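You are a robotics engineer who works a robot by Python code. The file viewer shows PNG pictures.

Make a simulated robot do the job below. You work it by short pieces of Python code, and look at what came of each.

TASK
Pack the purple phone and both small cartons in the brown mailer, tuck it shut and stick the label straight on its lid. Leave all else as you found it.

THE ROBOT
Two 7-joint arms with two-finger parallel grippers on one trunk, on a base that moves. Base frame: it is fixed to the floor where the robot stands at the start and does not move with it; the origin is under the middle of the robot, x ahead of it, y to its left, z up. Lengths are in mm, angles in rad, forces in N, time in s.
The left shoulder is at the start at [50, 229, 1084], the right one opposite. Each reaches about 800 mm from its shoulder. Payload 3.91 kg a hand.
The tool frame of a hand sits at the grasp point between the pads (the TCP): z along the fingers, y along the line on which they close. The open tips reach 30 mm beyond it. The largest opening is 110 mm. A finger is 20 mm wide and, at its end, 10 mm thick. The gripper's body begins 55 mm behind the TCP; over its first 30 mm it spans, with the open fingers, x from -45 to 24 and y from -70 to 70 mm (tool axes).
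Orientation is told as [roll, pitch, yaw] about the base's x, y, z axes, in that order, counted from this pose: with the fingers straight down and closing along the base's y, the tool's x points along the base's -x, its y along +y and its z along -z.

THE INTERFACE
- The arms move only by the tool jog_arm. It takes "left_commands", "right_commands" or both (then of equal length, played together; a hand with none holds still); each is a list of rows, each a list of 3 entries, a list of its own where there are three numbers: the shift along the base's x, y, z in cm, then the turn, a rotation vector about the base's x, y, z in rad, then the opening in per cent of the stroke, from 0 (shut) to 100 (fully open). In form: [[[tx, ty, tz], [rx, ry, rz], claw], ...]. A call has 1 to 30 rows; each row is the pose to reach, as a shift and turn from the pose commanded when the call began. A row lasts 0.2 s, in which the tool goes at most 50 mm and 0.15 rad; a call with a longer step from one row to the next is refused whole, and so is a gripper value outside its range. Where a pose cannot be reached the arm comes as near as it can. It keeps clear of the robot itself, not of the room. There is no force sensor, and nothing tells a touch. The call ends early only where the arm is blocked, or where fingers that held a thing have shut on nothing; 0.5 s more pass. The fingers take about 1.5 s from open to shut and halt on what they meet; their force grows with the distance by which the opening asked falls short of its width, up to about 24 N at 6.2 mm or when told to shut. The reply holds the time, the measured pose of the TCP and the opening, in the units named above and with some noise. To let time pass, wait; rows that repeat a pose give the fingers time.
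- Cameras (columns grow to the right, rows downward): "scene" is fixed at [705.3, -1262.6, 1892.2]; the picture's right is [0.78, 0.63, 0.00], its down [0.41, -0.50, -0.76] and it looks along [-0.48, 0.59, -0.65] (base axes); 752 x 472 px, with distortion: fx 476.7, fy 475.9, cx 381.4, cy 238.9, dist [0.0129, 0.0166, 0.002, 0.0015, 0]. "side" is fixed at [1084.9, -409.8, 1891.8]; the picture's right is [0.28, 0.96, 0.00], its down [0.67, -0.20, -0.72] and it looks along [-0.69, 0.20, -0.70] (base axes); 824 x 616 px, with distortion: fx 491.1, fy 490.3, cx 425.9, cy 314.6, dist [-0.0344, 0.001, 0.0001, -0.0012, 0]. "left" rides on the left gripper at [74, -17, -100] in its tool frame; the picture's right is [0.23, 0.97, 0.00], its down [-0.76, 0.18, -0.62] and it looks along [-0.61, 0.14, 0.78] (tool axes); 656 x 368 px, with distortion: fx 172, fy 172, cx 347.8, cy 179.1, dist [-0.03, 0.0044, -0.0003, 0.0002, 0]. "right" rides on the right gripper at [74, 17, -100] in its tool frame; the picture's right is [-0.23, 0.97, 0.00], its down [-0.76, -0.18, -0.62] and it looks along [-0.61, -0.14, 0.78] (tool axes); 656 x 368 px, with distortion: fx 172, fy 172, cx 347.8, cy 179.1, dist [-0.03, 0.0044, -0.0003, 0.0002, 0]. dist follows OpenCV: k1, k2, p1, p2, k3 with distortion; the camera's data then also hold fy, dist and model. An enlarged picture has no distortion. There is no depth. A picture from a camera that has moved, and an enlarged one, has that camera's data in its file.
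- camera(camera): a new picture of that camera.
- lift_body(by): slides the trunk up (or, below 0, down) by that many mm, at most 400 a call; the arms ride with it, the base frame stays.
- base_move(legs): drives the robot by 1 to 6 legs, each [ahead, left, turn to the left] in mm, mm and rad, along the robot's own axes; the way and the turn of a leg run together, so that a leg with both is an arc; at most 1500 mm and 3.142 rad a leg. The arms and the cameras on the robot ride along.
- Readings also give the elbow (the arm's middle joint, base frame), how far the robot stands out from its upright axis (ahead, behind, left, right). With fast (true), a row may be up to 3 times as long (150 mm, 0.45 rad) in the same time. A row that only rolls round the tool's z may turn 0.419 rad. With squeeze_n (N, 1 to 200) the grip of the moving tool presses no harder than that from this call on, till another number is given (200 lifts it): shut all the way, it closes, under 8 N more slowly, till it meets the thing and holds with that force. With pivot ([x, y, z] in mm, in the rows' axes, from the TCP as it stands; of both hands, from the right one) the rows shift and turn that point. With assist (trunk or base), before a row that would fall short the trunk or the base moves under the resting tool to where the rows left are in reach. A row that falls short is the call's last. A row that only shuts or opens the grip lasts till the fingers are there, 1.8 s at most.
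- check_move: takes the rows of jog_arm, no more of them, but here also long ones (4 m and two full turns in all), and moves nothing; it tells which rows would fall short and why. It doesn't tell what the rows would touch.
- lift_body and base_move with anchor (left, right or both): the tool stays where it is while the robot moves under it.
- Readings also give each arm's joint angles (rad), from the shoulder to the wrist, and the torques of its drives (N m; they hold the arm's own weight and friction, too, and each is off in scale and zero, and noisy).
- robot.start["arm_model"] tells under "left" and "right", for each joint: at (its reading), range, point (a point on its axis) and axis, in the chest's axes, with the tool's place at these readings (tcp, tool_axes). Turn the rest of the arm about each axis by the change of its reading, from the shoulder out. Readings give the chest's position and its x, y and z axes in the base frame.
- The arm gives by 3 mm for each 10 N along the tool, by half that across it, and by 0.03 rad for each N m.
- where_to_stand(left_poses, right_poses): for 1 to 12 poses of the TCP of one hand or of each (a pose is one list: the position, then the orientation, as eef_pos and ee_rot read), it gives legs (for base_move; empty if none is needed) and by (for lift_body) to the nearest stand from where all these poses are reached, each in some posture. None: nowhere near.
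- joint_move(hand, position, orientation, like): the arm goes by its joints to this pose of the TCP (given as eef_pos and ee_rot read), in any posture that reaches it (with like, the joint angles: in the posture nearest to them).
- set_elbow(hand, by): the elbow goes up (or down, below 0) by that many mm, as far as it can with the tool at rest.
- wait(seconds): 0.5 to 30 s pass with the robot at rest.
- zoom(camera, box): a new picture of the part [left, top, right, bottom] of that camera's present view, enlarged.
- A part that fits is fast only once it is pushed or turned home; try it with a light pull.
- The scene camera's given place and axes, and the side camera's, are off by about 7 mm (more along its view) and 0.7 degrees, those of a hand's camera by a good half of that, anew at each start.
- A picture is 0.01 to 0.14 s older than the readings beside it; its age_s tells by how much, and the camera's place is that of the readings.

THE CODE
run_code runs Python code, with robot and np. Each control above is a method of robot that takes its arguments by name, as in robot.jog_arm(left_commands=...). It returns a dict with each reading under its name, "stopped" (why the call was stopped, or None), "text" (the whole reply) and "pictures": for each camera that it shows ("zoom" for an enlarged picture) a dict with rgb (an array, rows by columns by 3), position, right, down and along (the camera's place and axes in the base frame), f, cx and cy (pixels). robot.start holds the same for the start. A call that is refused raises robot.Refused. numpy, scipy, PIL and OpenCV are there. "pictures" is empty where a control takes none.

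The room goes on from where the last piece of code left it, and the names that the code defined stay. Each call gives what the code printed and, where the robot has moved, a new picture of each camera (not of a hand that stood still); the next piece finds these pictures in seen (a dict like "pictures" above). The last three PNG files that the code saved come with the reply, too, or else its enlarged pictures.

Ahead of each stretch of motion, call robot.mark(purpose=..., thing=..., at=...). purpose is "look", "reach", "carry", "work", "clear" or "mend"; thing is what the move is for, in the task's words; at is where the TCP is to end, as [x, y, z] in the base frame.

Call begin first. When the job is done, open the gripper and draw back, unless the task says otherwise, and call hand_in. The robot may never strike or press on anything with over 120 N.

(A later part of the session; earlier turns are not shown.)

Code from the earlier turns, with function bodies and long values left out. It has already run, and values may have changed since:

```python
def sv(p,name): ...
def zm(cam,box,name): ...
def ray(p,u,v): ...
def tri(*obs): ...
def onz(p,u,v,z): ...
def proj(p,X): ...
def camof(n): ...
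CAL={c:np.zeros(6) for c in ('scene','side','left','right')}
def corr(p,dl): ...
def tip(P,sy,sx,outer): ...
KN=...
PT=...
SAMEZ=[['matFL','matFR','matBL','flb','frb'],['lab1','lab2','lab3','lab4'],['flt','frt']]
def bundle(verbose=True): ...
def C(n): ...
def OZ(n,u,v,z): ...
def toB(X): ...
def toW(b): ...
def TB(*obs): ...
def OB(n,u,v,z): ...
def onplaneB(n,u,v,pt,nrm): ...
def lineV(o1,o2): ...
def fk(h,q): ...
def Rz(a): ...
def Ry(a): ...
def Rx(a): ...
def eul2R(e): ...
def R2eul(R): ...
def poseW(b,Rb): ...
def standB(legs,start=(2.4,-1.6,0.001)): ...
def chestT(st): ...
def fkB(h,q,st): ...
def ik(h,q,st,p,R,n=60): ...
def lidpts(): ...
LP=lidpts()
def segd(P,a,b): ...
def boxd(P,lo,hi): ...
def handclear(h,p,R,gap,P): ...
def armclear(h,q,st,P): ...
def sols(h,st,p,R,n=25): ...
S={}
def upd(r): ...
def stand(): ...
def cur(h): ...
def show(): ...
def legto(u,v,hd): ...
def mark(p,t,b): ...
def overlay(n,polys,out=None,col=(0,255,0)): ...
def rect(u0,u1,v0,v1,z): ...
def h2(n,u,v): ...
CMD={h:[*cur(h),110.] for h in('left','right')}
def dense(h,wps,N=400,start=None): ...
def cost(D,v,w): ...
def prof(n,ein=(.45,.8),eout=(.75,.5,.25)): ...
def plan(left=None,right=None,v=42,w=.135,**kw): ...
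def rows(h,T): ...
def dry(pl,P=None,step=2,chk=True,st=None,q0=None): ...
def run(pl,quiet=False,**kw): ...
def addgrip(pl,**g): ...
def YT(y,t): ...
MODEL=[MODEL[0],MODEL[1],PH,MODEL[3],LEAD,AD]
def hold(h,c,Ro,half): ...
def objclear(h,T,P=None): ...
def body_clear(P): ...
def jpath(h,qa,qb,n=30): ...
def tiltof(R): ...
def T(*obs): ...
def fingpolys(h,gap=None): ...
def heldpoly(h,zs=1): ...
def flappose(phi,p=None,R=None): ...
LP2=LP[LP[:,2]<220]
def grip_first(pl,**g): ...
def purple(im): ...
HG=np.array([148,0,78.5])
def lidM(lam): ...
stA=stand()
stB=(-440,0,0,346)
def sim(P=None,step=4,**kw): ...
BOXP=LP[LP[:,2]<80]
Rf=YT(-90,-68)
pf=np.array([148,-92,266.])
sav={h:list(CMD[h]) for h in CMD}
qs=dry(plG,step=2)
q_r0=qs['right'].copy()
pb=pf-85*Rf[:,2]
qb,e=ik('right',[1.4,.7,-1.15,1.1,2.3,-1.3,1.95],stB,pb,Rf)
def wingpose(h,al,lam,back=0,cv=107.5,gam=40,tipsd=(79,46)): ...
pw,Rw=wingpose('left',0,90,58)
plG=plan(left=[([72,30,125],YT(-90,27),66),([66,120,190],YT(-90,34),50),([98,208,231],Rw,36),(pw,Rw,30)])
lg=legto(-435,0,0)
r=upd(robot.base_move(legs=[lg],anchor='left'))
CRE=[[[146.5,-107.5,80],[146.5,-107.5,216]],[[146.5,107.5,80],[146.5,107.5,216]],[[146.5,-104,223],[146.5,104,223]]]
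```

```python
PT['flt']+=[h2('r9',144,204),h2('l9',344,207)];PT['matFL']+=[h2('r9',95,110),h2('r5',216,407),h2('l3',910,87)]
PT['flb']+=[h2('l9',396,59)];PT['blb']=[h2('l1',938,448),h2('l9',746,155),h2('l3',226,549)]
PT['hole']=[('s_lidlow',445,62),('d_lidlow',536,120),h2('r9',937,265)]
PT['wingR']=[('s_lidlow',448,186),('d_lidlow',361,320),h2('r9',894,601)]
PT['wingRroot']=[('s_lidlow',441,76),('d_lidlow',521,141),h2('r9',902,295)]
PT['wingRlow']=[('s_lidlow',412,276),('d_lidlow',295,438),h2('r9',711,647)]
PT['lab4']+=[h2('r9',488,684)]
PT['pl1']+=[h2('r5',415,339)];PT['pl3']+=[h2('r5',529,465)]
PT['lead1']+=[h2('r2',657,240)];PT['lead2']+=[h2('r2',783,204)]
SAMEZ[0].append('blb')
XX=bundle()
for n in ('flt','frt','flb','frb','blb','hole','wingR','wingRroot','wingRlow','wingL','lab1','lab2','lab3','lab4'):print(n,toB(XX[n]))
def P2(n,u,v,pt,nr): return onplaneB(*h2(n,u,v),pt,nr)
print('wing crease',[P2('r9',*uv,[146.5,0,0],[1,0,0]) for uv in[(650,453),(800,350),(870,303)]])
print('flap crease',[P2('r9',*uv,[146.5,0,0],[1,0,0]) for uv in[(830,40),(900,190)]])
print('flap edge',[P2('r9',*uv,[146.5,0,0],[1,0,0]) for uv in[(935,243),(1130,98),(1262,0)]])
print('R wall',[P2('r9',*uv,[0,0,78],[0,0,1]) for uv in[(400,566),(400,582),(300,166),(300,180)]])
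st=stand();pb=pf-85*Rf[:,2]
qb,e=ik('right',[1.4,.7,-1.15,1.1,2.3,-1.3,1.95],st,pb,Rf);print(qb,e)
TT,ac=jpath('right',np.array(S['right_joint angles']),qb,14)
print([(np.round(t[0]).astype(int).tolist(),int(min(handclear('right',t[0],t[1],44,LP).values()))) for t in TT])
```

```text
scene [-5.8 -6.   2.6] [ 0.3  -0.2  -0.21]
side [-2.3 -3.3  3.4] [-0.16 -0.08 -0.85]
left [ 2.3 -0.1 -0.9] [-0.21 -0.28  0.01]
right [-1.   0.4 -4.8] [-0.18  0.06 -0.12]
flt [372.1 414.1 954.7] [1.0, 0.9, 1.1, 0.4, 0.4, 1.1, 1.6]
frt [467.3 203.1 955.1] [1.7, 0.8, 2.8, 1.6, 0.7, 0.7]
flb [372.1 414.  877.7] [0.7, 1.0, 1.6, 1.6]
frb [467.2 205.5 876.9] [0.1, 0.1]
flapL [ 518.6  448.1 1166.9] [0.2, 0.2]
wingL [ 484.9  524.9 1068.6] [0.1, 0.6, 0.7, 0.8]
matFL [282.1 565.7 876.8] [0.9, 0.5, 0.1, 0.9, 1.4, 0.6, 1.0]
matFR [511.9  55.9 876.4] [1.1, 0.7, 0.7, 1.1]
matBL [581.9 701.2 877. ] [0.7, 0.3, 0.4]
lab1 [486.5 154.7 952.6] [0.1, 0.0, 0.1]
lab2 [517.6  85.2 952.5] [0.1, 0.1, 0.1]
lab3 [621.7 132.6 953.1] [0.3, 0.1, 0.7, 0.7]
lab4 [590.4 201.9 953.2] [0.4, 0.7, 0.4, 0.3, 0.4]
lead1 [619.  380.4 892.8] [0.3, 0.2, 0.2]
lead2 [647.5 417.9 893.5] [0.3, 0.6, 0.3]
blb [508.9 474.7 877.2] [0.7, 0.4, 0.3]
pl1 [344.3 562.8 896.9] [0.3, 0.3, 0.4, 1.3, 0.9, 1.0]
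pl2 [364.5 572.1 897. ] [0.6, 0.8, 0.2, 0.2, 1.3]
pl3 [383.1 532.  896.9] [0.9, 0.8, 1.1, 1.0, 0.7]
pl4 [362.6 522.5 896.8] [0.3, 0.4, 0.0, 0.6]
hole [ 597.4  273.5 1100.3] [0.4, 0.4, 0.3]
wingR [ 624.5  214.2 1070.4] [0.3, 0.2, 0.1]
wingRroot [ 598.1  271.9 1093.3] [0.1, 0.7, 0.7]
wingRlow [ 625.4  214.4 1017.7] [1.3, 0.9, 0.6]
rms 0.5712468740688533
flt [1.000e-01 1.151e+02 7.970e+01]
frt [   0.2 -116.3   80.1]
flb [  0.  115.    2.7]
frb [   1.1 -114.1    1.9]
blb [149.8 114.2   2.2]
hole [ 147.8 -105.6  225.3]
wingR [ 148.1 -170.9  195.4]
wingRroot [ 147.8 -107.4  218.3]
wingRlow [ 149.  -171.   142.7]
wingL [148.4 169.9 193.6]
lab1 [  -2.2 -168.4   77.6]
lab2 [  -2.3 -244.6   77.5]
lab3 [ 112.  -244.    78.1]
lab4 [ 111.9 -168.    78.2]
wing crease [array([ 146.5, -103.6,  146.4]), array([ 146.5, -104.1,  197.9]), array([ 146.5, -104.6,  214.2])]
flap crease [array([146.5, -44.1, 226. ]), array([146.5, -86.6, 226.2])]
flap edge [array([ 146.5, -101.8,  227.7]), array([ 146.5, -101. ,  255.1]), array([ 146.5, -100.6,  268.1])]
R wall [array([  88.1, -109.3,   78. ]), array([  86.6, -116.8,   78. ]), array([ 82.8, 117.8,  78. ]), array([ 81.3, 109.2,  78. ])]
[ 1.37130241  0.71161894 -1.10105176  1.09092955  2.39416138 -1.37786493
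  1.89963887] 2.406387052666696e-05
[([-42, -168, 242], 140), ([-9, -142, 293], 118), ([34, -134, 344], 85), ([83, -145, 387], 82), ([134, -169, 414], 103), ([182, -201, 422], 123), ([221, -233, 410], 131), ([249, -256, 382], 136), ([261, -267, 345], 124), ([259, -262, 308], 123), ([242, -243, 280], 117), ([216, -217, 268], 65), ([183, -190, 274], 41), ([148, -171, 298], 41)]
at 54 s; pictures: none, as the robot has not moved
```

```python
mark('reach','tuck flap of the mailer',pf)
ps=poseW(pb,Rf)
r=upd(robot.joint_move(hand='right',position=ps[:3],orientation=ps[3:],like=[float(x) for x in qb]))
CMD['right']=[pb,Rf,44];show()
def zat(cam,b,half,name,polys=None):
    p=seen[cam] if cam in('scene','side') else robot.camera(camera=cam)['pictures'][cam]
    c=corr(p,CAL[cam]);d=toW(b)-c['position'];w=d@c['along'];x=np.array([d@c['right'],d@c['down']])/w
    r2=x@x;x=x*(1+p['dist'][0]*r2+p['dist'][1]*r2*r2);u,v=p['cx']+p['f']*x[0],p['cy']+p['f']*x[1]
    H,Wd=p['rgb'].shape[:2];hy=half*p['f']/w;hx=hy*Wd/H
    zm(cam,[int(max(0,u-hx)),int(max(0,v-hy)),int(min(Wd,u+hx)),int(min(H,v+hy))],name)
    overlay(name,polys or [])
def fingboxes(h):
    p,R=cur(h);g=S[h+'_finger_gap']/2;o=[]
    for s in(-1,1):
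        o.append([p+R@np.array(x) for x in([-10,s*g,30],[10,s*g,30],[10,s*(g+10),30],[-10,s*(g+10),30],[-10,s*g,30])])
    return o+fingpolys(h)
zat('side',[148,-120,260],60,'d10',fingboxes('right'))
zat('scene',[148,-120,260],60,'s10',fingboxes('right'))
zat('right',[148,-105,250],70,'r10',fingboxes('right'))
```

```text
t 59.1 stopped None stand [-4.294e+02  5.000e-01 -1.000e-01  3.477e+02]
left [150.9 209.6 224.3] z [ 0.001 -0.645 -0.764] x [ 0.003  0.764 -0.645] gap 30.4 elbow [-131.2  415.6  310.7] 
   q [1.398, 0.698, -1.154, 1.101, 1.962, -1.511, -1.175] tq [20.62, 1.38, 6.76, 1.25, 0.64, 0.06, 0.15]
right [ 147.6 -171.4  298.3] z [-0.001  0.928 -0.373] x [0.004 0.373 0.928] gap 44.3 elbow [-136.  -420.7  311.9] 
   q [1.386, 0.719, -1.129, 1.093, 2.417, -1.374, 1.895] tq [21.15, -0.94, 7.51, 0.11, 1.2, 0.28, -0.18]
at 59 s; pictures: scene, right, side, d10.png, s10.png, r10.png
```

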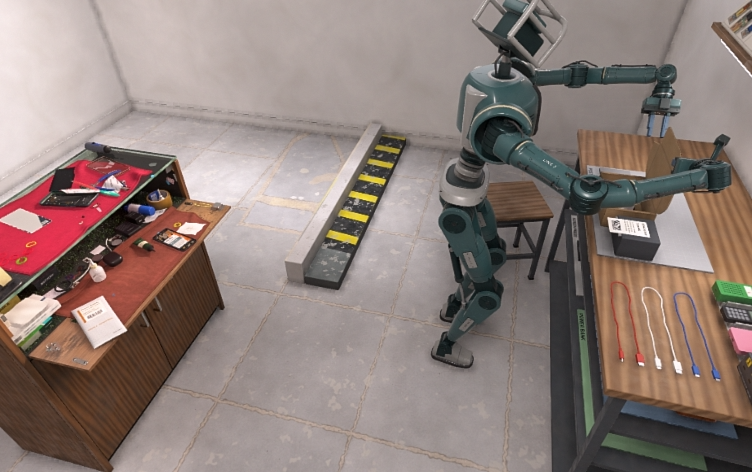

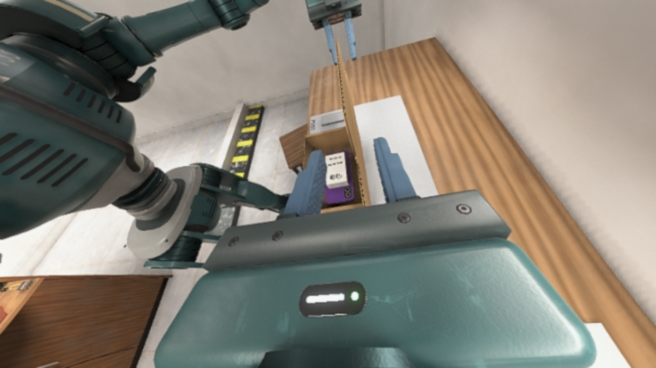

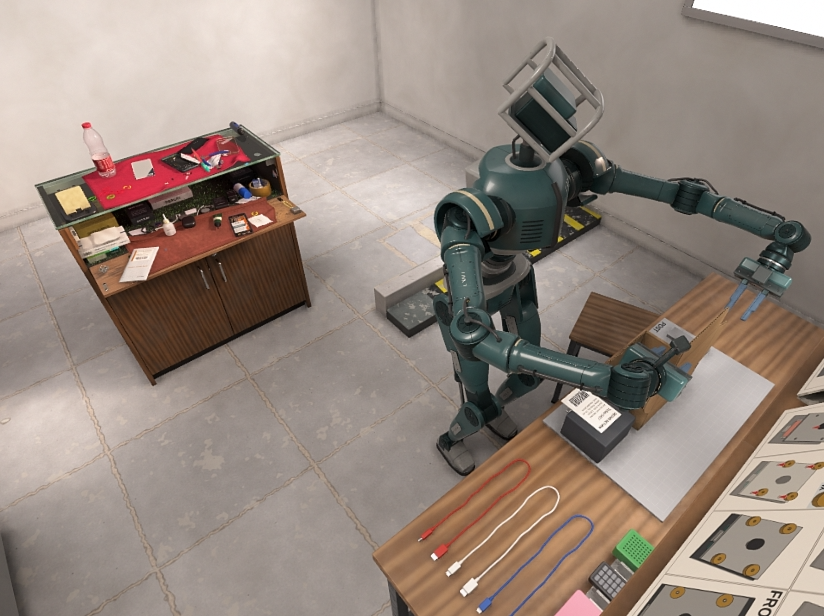

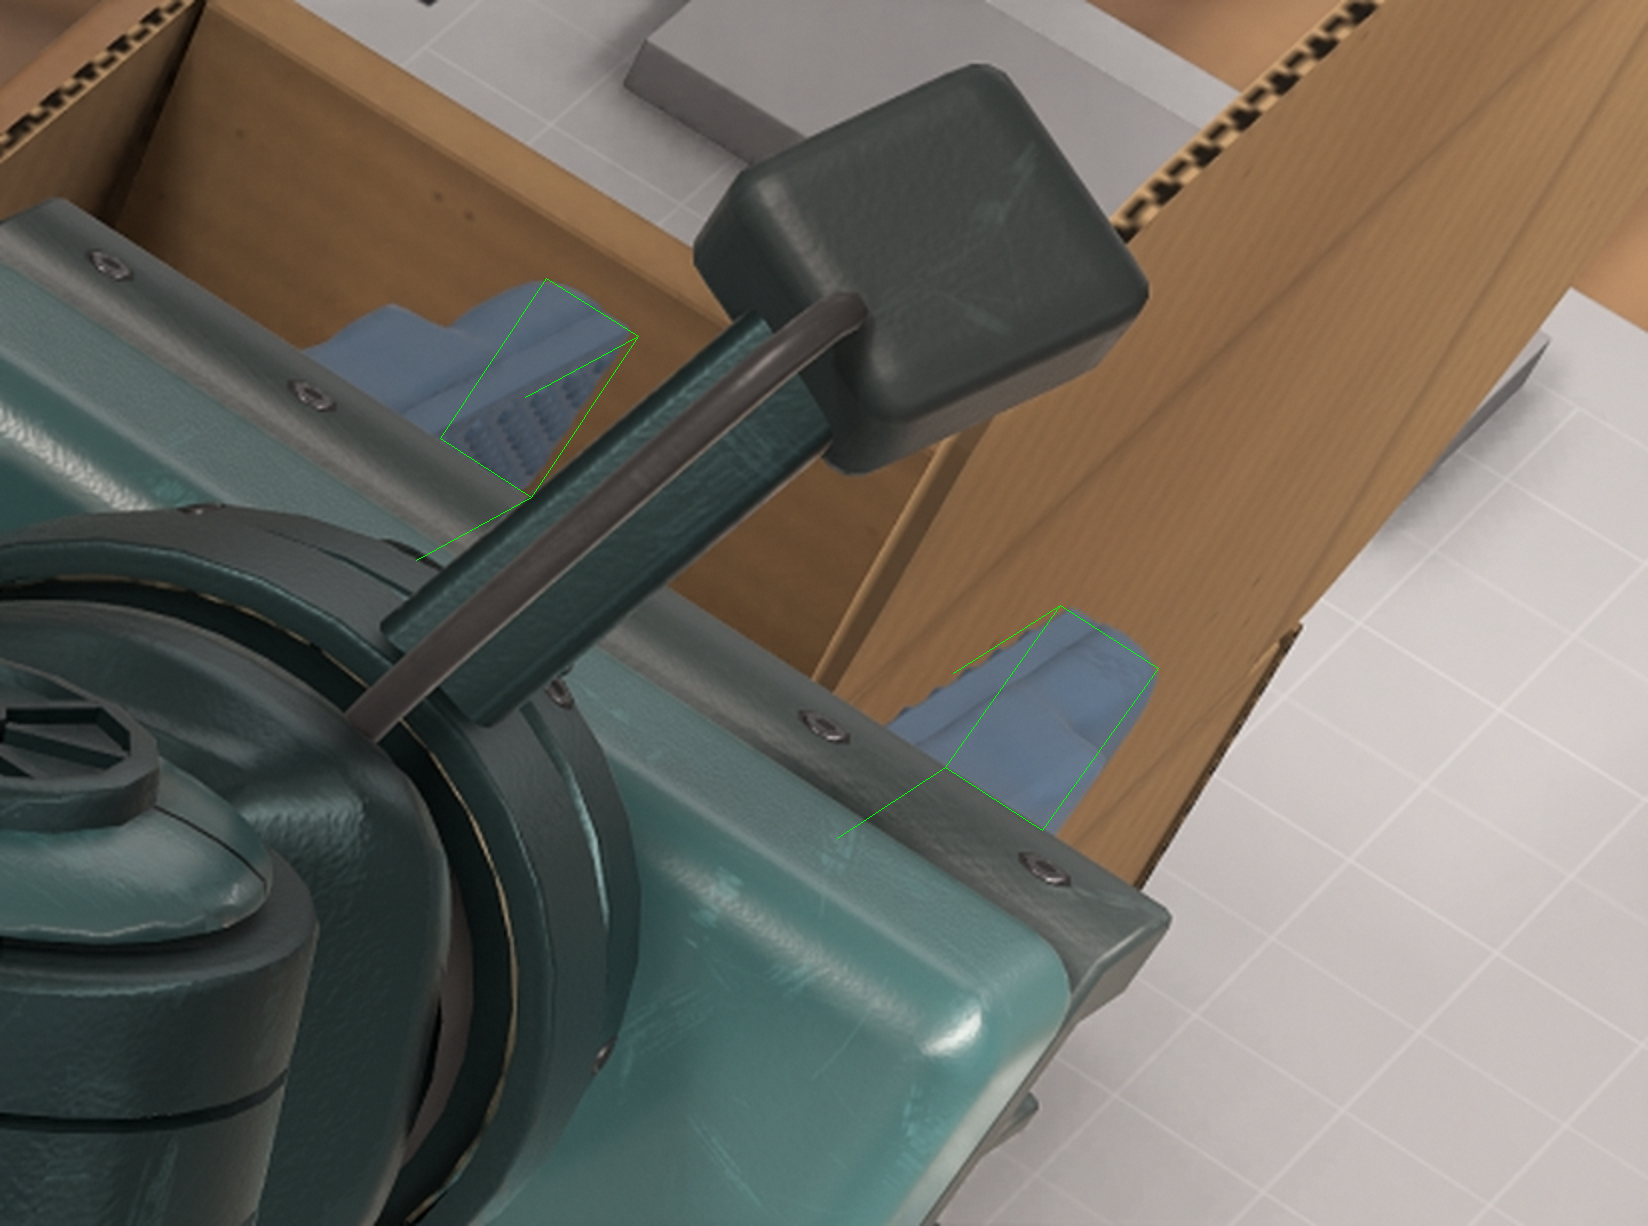

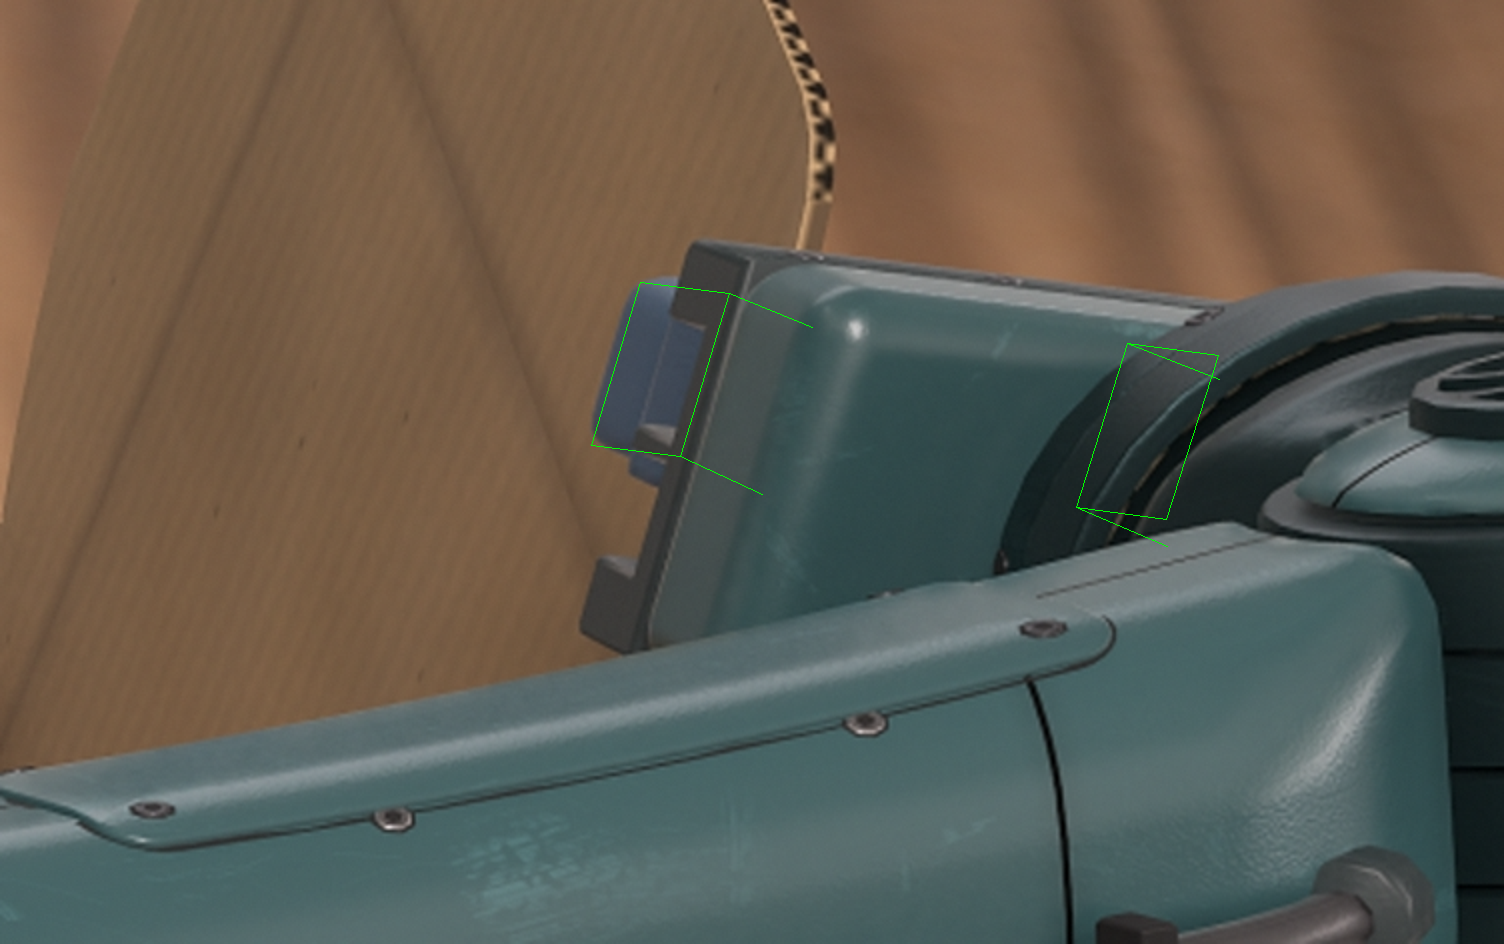

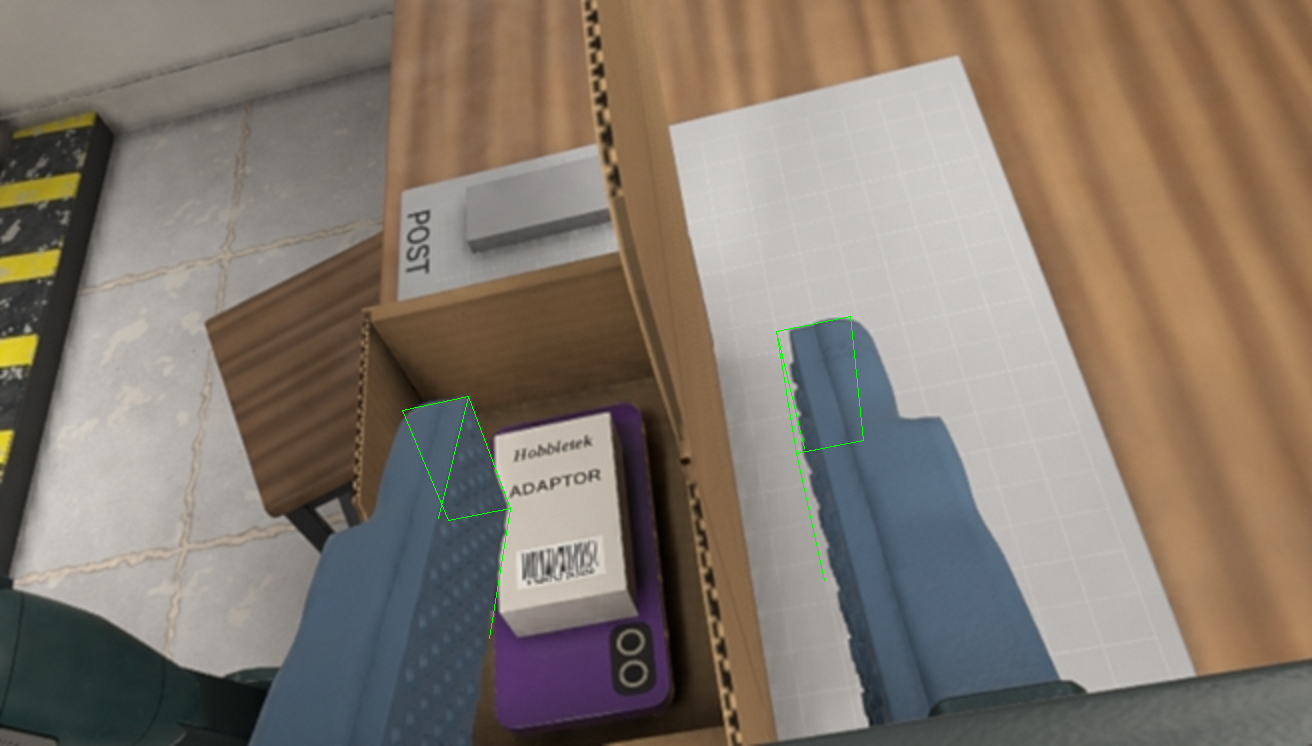

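```python
def tipW(h,x,s,out=0,bump=.7):
    p,R=cur(h);return toW(p+R@np.array([x,s*(S[h+'_finger_gap']/2+bump+out),30]))
KN+=[(*h2('d10',633,337),tipW('right',10,-1)),(*h2('d10',1066,606),tipW('right',10,1)),(*h2('r10',468,397),tipW('right',10,-1)),(*h2('r10',509,508),tipW('right',-10,-1)),(*h2('r10',790,328),tipW('right',10,1)),
     (*h2('s10',636,277),tipW('right',10,-1,9.7)),(*h2('s10',587,444),tipW('right',-10,-1,9.7)),(*h2('l9',788,498),tipW('left',10,1)),(*h2('l9',766,562),tipW('left',-10,1)),(*h2('l9',660,469),tipW('left',10,-1))]
PT['hole']+=[h2('r10',686,459)];PT['matFL']+=[h2('r10',401,191)];PT['matBL']+=[h2('r10',959,56)];PT['flt']+=[h2('r10',365,309)]
XX=bundle(False)
for c in CAL: print(c,np.round(CAL[c][:3],1),np.round(np.degrees(CAL[c][3:]),2))
for n in ('flt','frt','flb','frb','blb','hole','wingR','wingRroot','wingRlow','wingL','flapL','lab1','lab2','lab3','lab4'):print(n,toB(XX[n]),T(*PT[n])[1])
print('hinge R',TB(('s_lidlow',343,309),('d_lidlow',336,466),h2('r9',551,553),h2('r2',360,466)))
print('hinge crease',[onplaneB('d_lidlow',*uv,[149.8,0,0],[1,0,0]) for uv in[(450,357),(600,211),(700,113)]],[onplaneB('s_lidlow',*uv,[146.8,0,0],[1,0,0]) for uv in[(300,170),(325,262)]])
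```

```text
scene [-4.7 -5.5  2.6] [ 0.33 -0.24 -0.18]
side [-1.5 -2.5  3.4] [-0.12 -0.11 -0.83]
left [ 2.  -0.1 -0.9] [-0.17 -0.25  0.02]
right [-1.8  0.5 -4.4] [-0.11  0.17 -0.11]
flt [-1.000e-01  1.151e+02  7.980e+01] [1.1, 1.1, 1.1, 0.5, 0.6, 1.2, 1.5, 0.5]
frt [   0.2 -116.3   80. ] [1.7, 0.7, 2.7, 1.5, 0.7, 0.7]
flb [ -0.2 115.1   2.8] [0.6, 0.8, 1.5, 1.5]
frb [   0.9 -114.2    1.8] [0.0, 0.0]
blb [149.5 114.2   2.1] [0.7, 0.5, 0.3]
hole [ 147.9 -105.5  224.8] [0.4, 0.2, 0.5, 0.5]
wingR [ 148.2 -170.7  195. ] [0.2, 0.2, 0.1]
wingRroot [ 147.8 -107.1  217.9] [0.1, 0.8, 0.7]
wingRlow [ 149.  -170.8  142.3] [1.4, 1.0, 0.6]
wingL [148.4 169.7 193.5] [0.1, 0.7, 0.8, 0.9]
flapL [147.7  85.9 291.7] [0.2, 0.2]
lab1 [  -2.2 -168.3   77.5] [0.2, 0.1, 0.2]
lab2 [  -2.3 -244.4   77.3] [0.2, 0.2, 0.3]
lab3 [ 112.  -243.9   77.8] [0.3, 0.1, 0.7, 0.6]
lab4 [ 111.8 -167.8   78. ] [0.4, 0.7, 0.4, 0.3, 0.4]
hinge R (array([ 148.8, -115.9,   80.9]), [0.5, 1.1, 1.8, 1.5])
hinge crease [array([149.8, -56.2,  79.4]), array([149.8,  27.3,  79.6]), array([149.8,  85.5,  80.6])] [array([146.8,  15.5,  81. ]), array([146.8, -71.9,  80.1])]
at 59 s; pictures: none, as the robot has not moved
```

```python
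HG=np.array([148.2,0,80.2]);CR=np.array([148,0,224.8]);pf=np.array([148,-92,267.])
def wingpose(h,al,lam,back=0,cv=106,gam=40,tipsd=(79,46)):
    sg=1 if h=='left' else -1
    R=YT(-90*sg,gam);p=np.array([148.2,sg*(cv+tipsd[1])-.4,HG[2]+tipsd[0]])-(30+back)*R[:,2]
    c=np.array([148.2,sg*cv-.4,0]);M=Rz(sg*al);p=c+M@(p-c);R=M@R
    M=lidM(lam);return HG+M@(p-HG),M@R
LP=LP+[0,0,1.8];LP2=LP[LP[:,2]<222];BOXP=LP[LP[:,2]<82]
pl=plan(left=[(*wingpose('left',0,90,35),26),(*wingpose('left',0,90),20)],right=[(pf-45*Rf[:,2],Rf,30),(pf,Rf,20)],v=28)
mark('reach','tuck flap and left wing of the mailer',pf)
run(pl)
zat('right',[148,-95,250],50,'r11',fingboxes('right'))
zat('left',[148,160,170],50,'l11',fingboxes('left'))
```

```text
t 60.8 stopped None stand [-4.299e+02  2.000e-01 -1.000e-01  3.459e+02]
left [147.7 172.3 181.7] z [ 0.002 -0.645 -0.764] x [ 0.003  0.764 -0.645] gap 20.8 elbow [-127.5  402.7  290.6] 
   q [1.319, 0.66, -1.166, 1.164, 1.918, -1.403, -1.136] tq [20.53, 1.11, 6.95, 1.4, 0.62, 0.1, 0.13]
right [147.5 -91.  267.2] z [-0.002  0.929 -0.371] x [-0.004  0.371  0.929] gap 21.8 elbow [-120.  -393.3  293.4] 
   q [1.346, 0.618, -1.183, 1.175, 2.379, -1.183, 1.923] tq [20.83, 0.1, 8.04, 0.9, 1.12, 0.43, -0.11]
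left err [-0.5  1.5 -0.5] [-0.2 -0.2 -0.1]
right err [-0.5  1.   0.2] [ 0.2 -0.1  0.2]
at 61 s; pictures: scene, right, left, side, r11.png, l11.png
```

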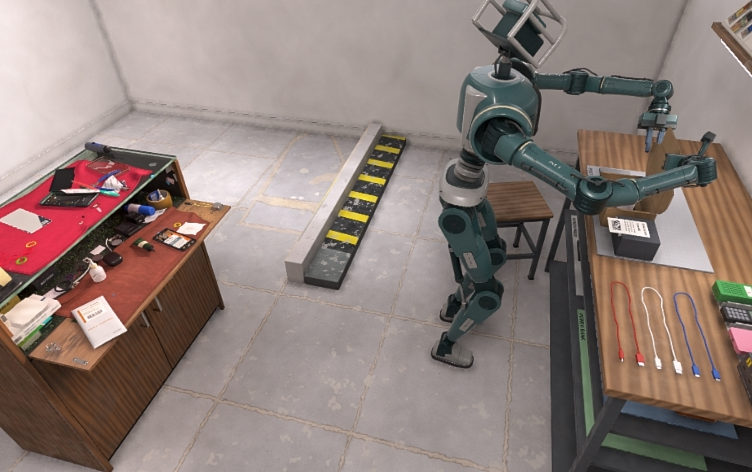

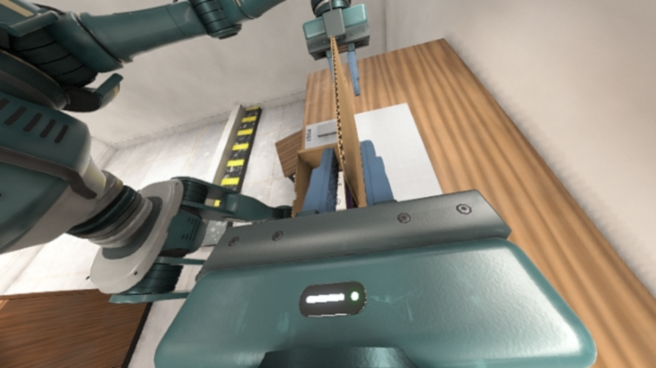

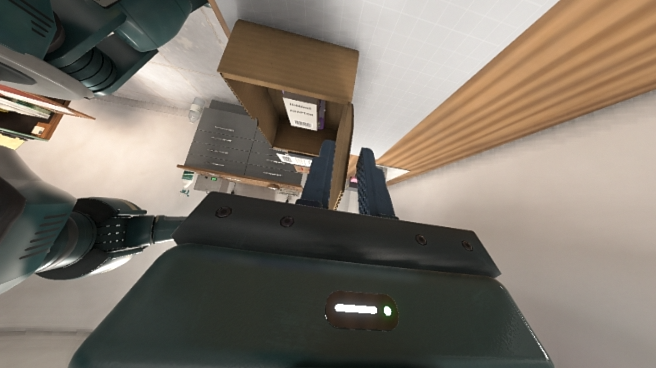

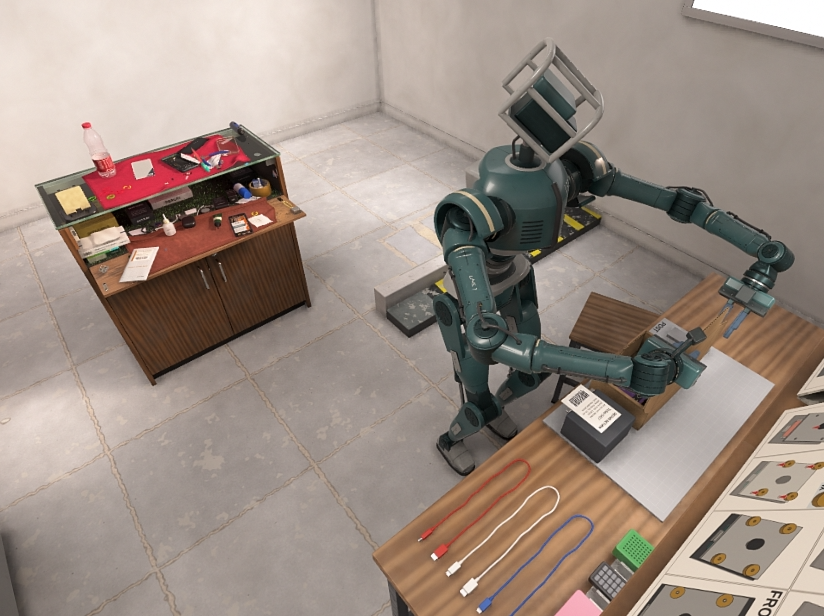

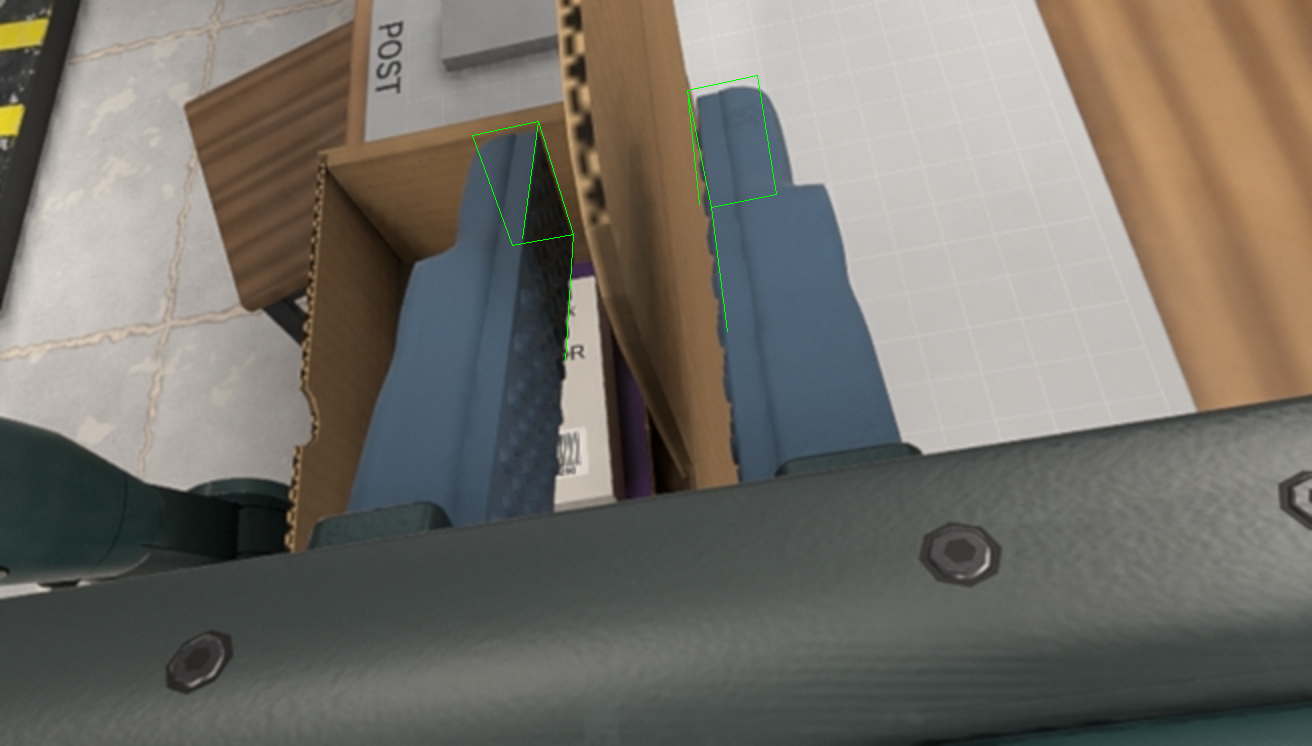

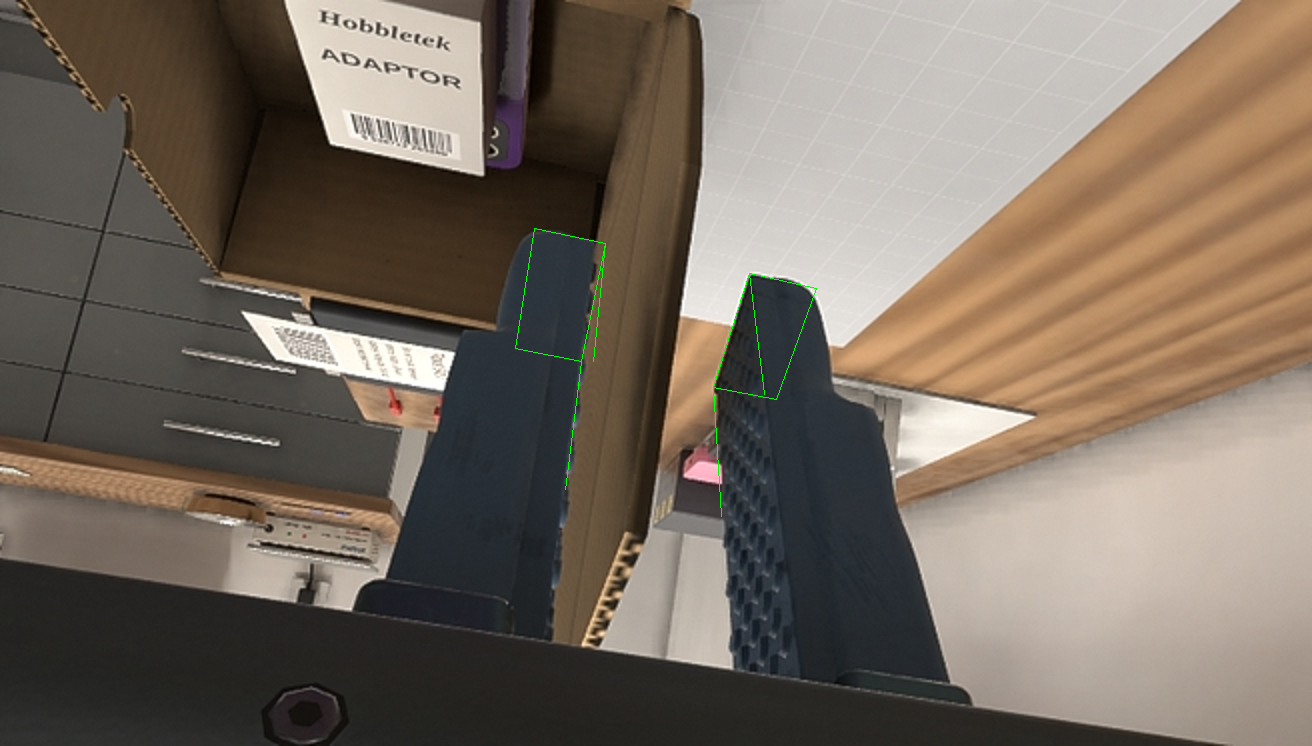

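```python
for h in CMD: CMD[h][2]=0
plK=plan(right=[(*flappose(a),0) for a in np.linspace(0,108,19)[1:]],w=.12)
print(robot.check_move(right_commands=rows('right',plK['right']))['text'])
run({h:[[CMD[h][0],CMD[h][1],0]] for h in CMD},squeeze_n=16)
assert all(.5<S[h+'_finger_gap']<6 for h in CMD)
mark('work','tuck flap of the mailer',flappose(108)[0])
run(plK)
MODEL[0]=rect(0,148,-116.5,116.5,79.8);MODEL[1]=rect(3,146.5,-108.5,108.5,79.8)
def flappoly(phi,lam=90): return [HG+lidM(lam)@(CR+Ry(-phi)@np.array([0,v,r])-HG) for v,r in[(-102,0),(-101,50),(-94,62),(-85,67),(85,67),(94,62),(101,50),(102,0),(-102,0)]]
zat('side',[90,0,150],190,'d12',MODEL[:2]+[flappoly(108)])
zat('scene',[90,0,150],170,'s12',MODEL[:2]+[flappoly(108)])
```

```text
every row is in reach
t 61.7 stopped None stand [-4.299e+02  2.000e-01 -1.000e-01  3.459e+02]
left [147.6 172.3 181.6] z [ 0.002 -0.645 -0.764] x [ 0.003  0.764 -0.645] gap 2.6 elbow [-127.5  402.7  290.6] 
   q [1.319, 0.66, -1.166, 1.162, 1.918, -1.405, -1.138] tq [20.77, 0.81, 7.05, 1.16, 0.53, 0.25, 0.15]
right [147.2 -91.  267.1] z [-0.002  0.929 -0.371] x [-0.004  0.371  0.929] gap 2.4 elbow [-121.9 -394.3  293.5] 
   q [1.344, 0.618, -1.182, 1.176, 2.379, -1.182, 1.925] tq [21.08, 0.02, 7.81, 0.69, 1.11, 0.4, -0.1]
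left err [-0.6  1.4 -0.6] [-0.2 -0.2 -0.1]
right err [-0.8  1.   0.1] [ 0.2 -0.1  0.2]
t 65.7 stopped None stand [-4.294e+02  2.000e-01 -1.000e-01  3.465e+02]
left [148.2 172.1 181.5] z [ 0.009 -0.644 -0.765] x [ 0.006  0.765 -0.644] gap 2.4 elbow [-127.5  402.7  290.6] 
   q [1.318, 0.661, -1.166, 1.166, 1.915, -1.398, -1.14] tq [19.97, 2.32, 6.59, 1.19, 0.52, -0.22, 0.28]
right [107.7 -93.  213.3] z [0.354 0.928 0.114] x [-0.886  0.372 -0.278] gap 2.5 elbow [-226.1 -392.2  133.7] 
   q [0.559, 0.595, -0.545, 1.614, 2.246, -0.721, -0.051] tq [16.41, 1.49, 7.93, 3.73, 1.12, 0.52, -0.25]
right err [-0.2 -1.   1.5] [0.1 0.5 0.2]
at 66 s; pictures: scene, right, left, side, d12.png, s12.png
```

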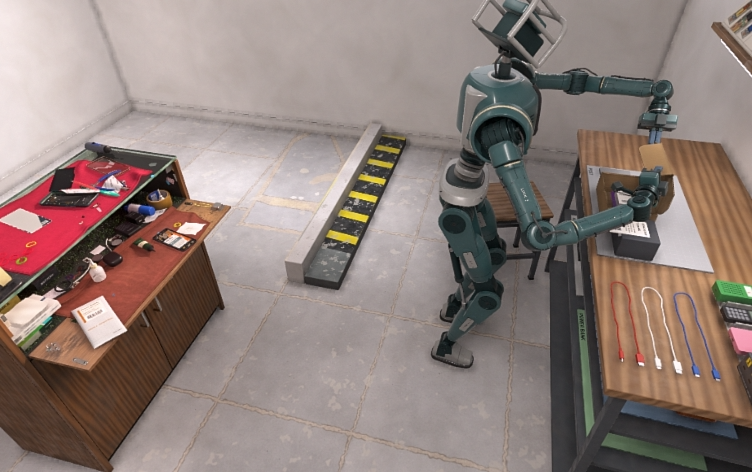

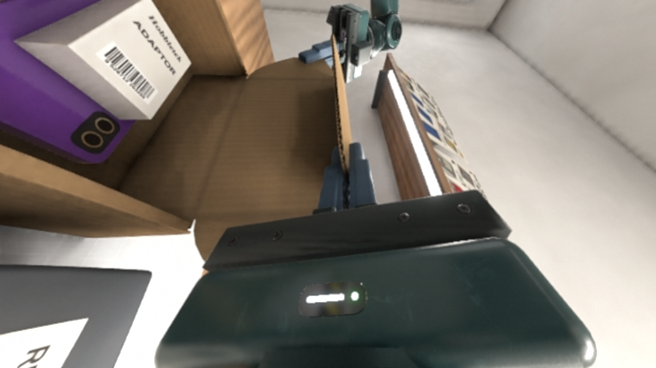

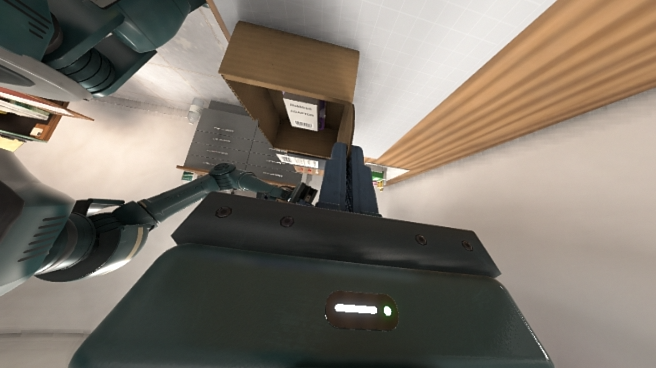

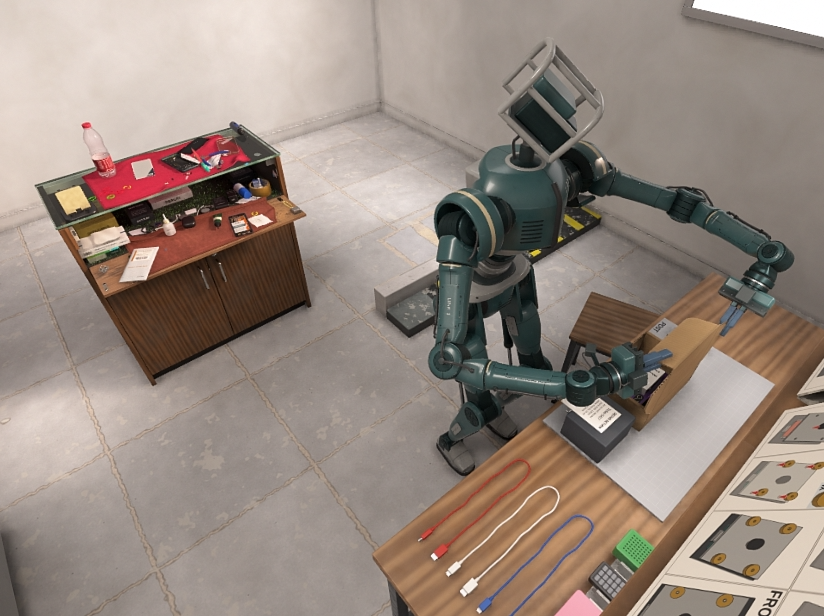

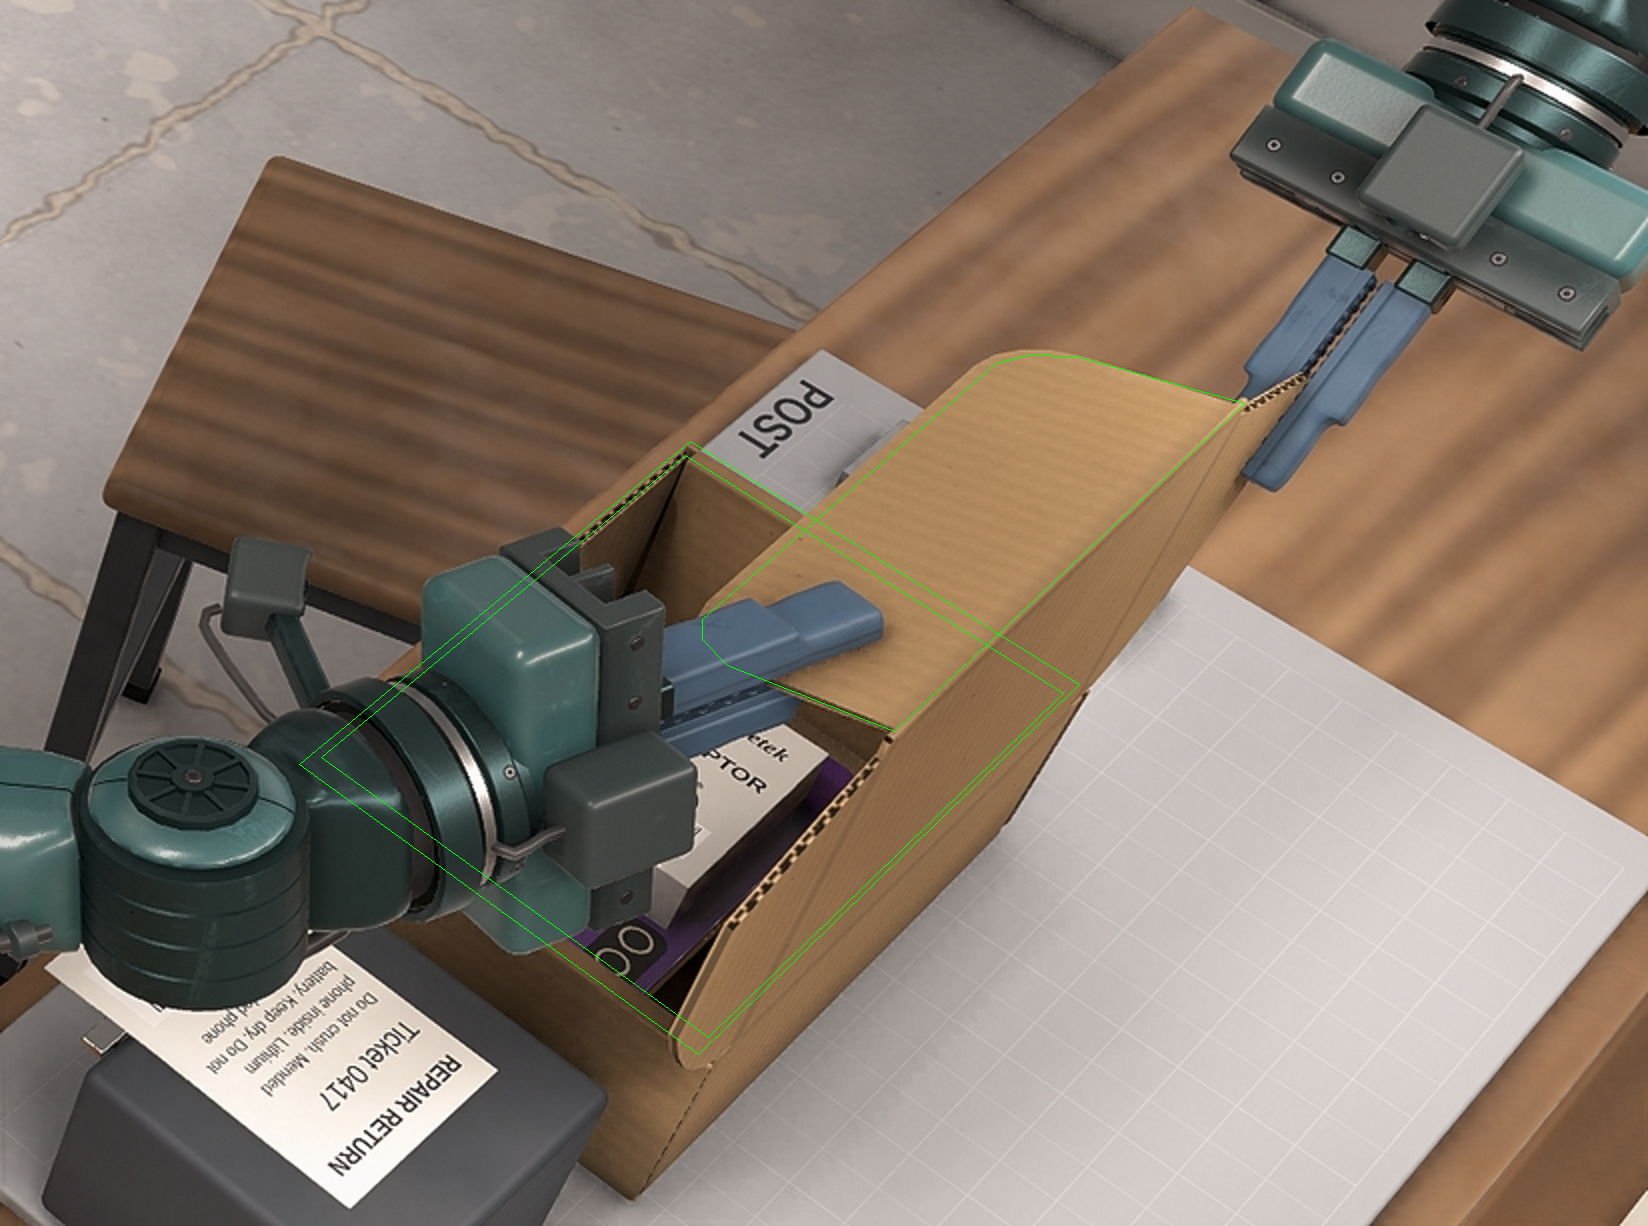

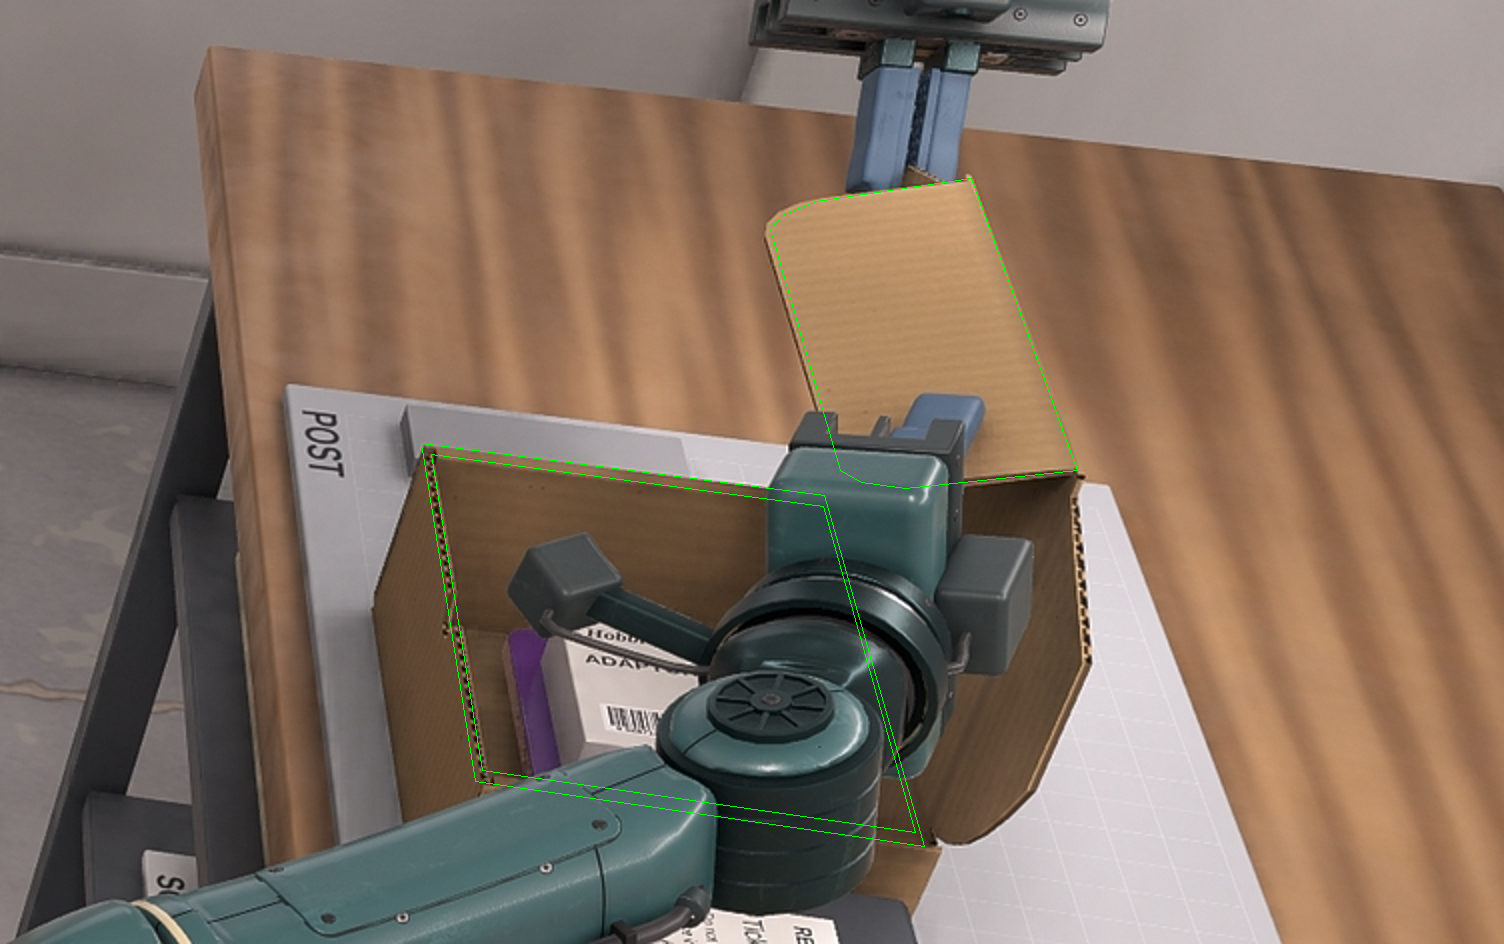

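```python
mark('clear','tuck flap of the mailer',flappose(108,pf-55*Rf[:,2])[0])
run({'right':[[CMD['right'][0],CMD['right'][1],46]]})
zat('scene',[110,0,215],100,'s13',[flappoly(a) for a in(105,95,85)])
zat('side',[110,0,215],120,'d13',[flappoly(a) for a in(105,95,85)])
zm('right',[230,0,480,220],'r13')
```

```text
t 66.6 stopped None stand [-4.296e+02  0.000e+00 -1.000e-01  3.465e+02]
left [148.  172.1 181.5] z [ 0.005 -0.645 -0.764] x [ 0.01   0.764 -0.645] gap 2.4 elbow [-127.5  402.7  290.6] 
   q [1.318, 0.661, -1.164, 1.166, 1.915, -1.398, -1.14] tq [20.29, 2.05, 6.73, 1.11, 0.55, -0.08, 0.36]
right [108.2 -92.9 213.3] z [0.354 0.928 0.116] x [-0.883  0.373 -0.284] gap 46.6 elbow [-227.2 -393.7  133.5] 
   q [0.559, 0.592, -0.541, 1.613, 2.246, -0.723, -0.056] tq [14.3, 0.82, 5.18, 3.07, 0.7, 0.07, -0.19]
right err [ 0.3 -0.9  1.5] [0.1 0.1 0.1]
at 67 s; pictures: scene, right, side, s13.png, d13.png, r13.png
```

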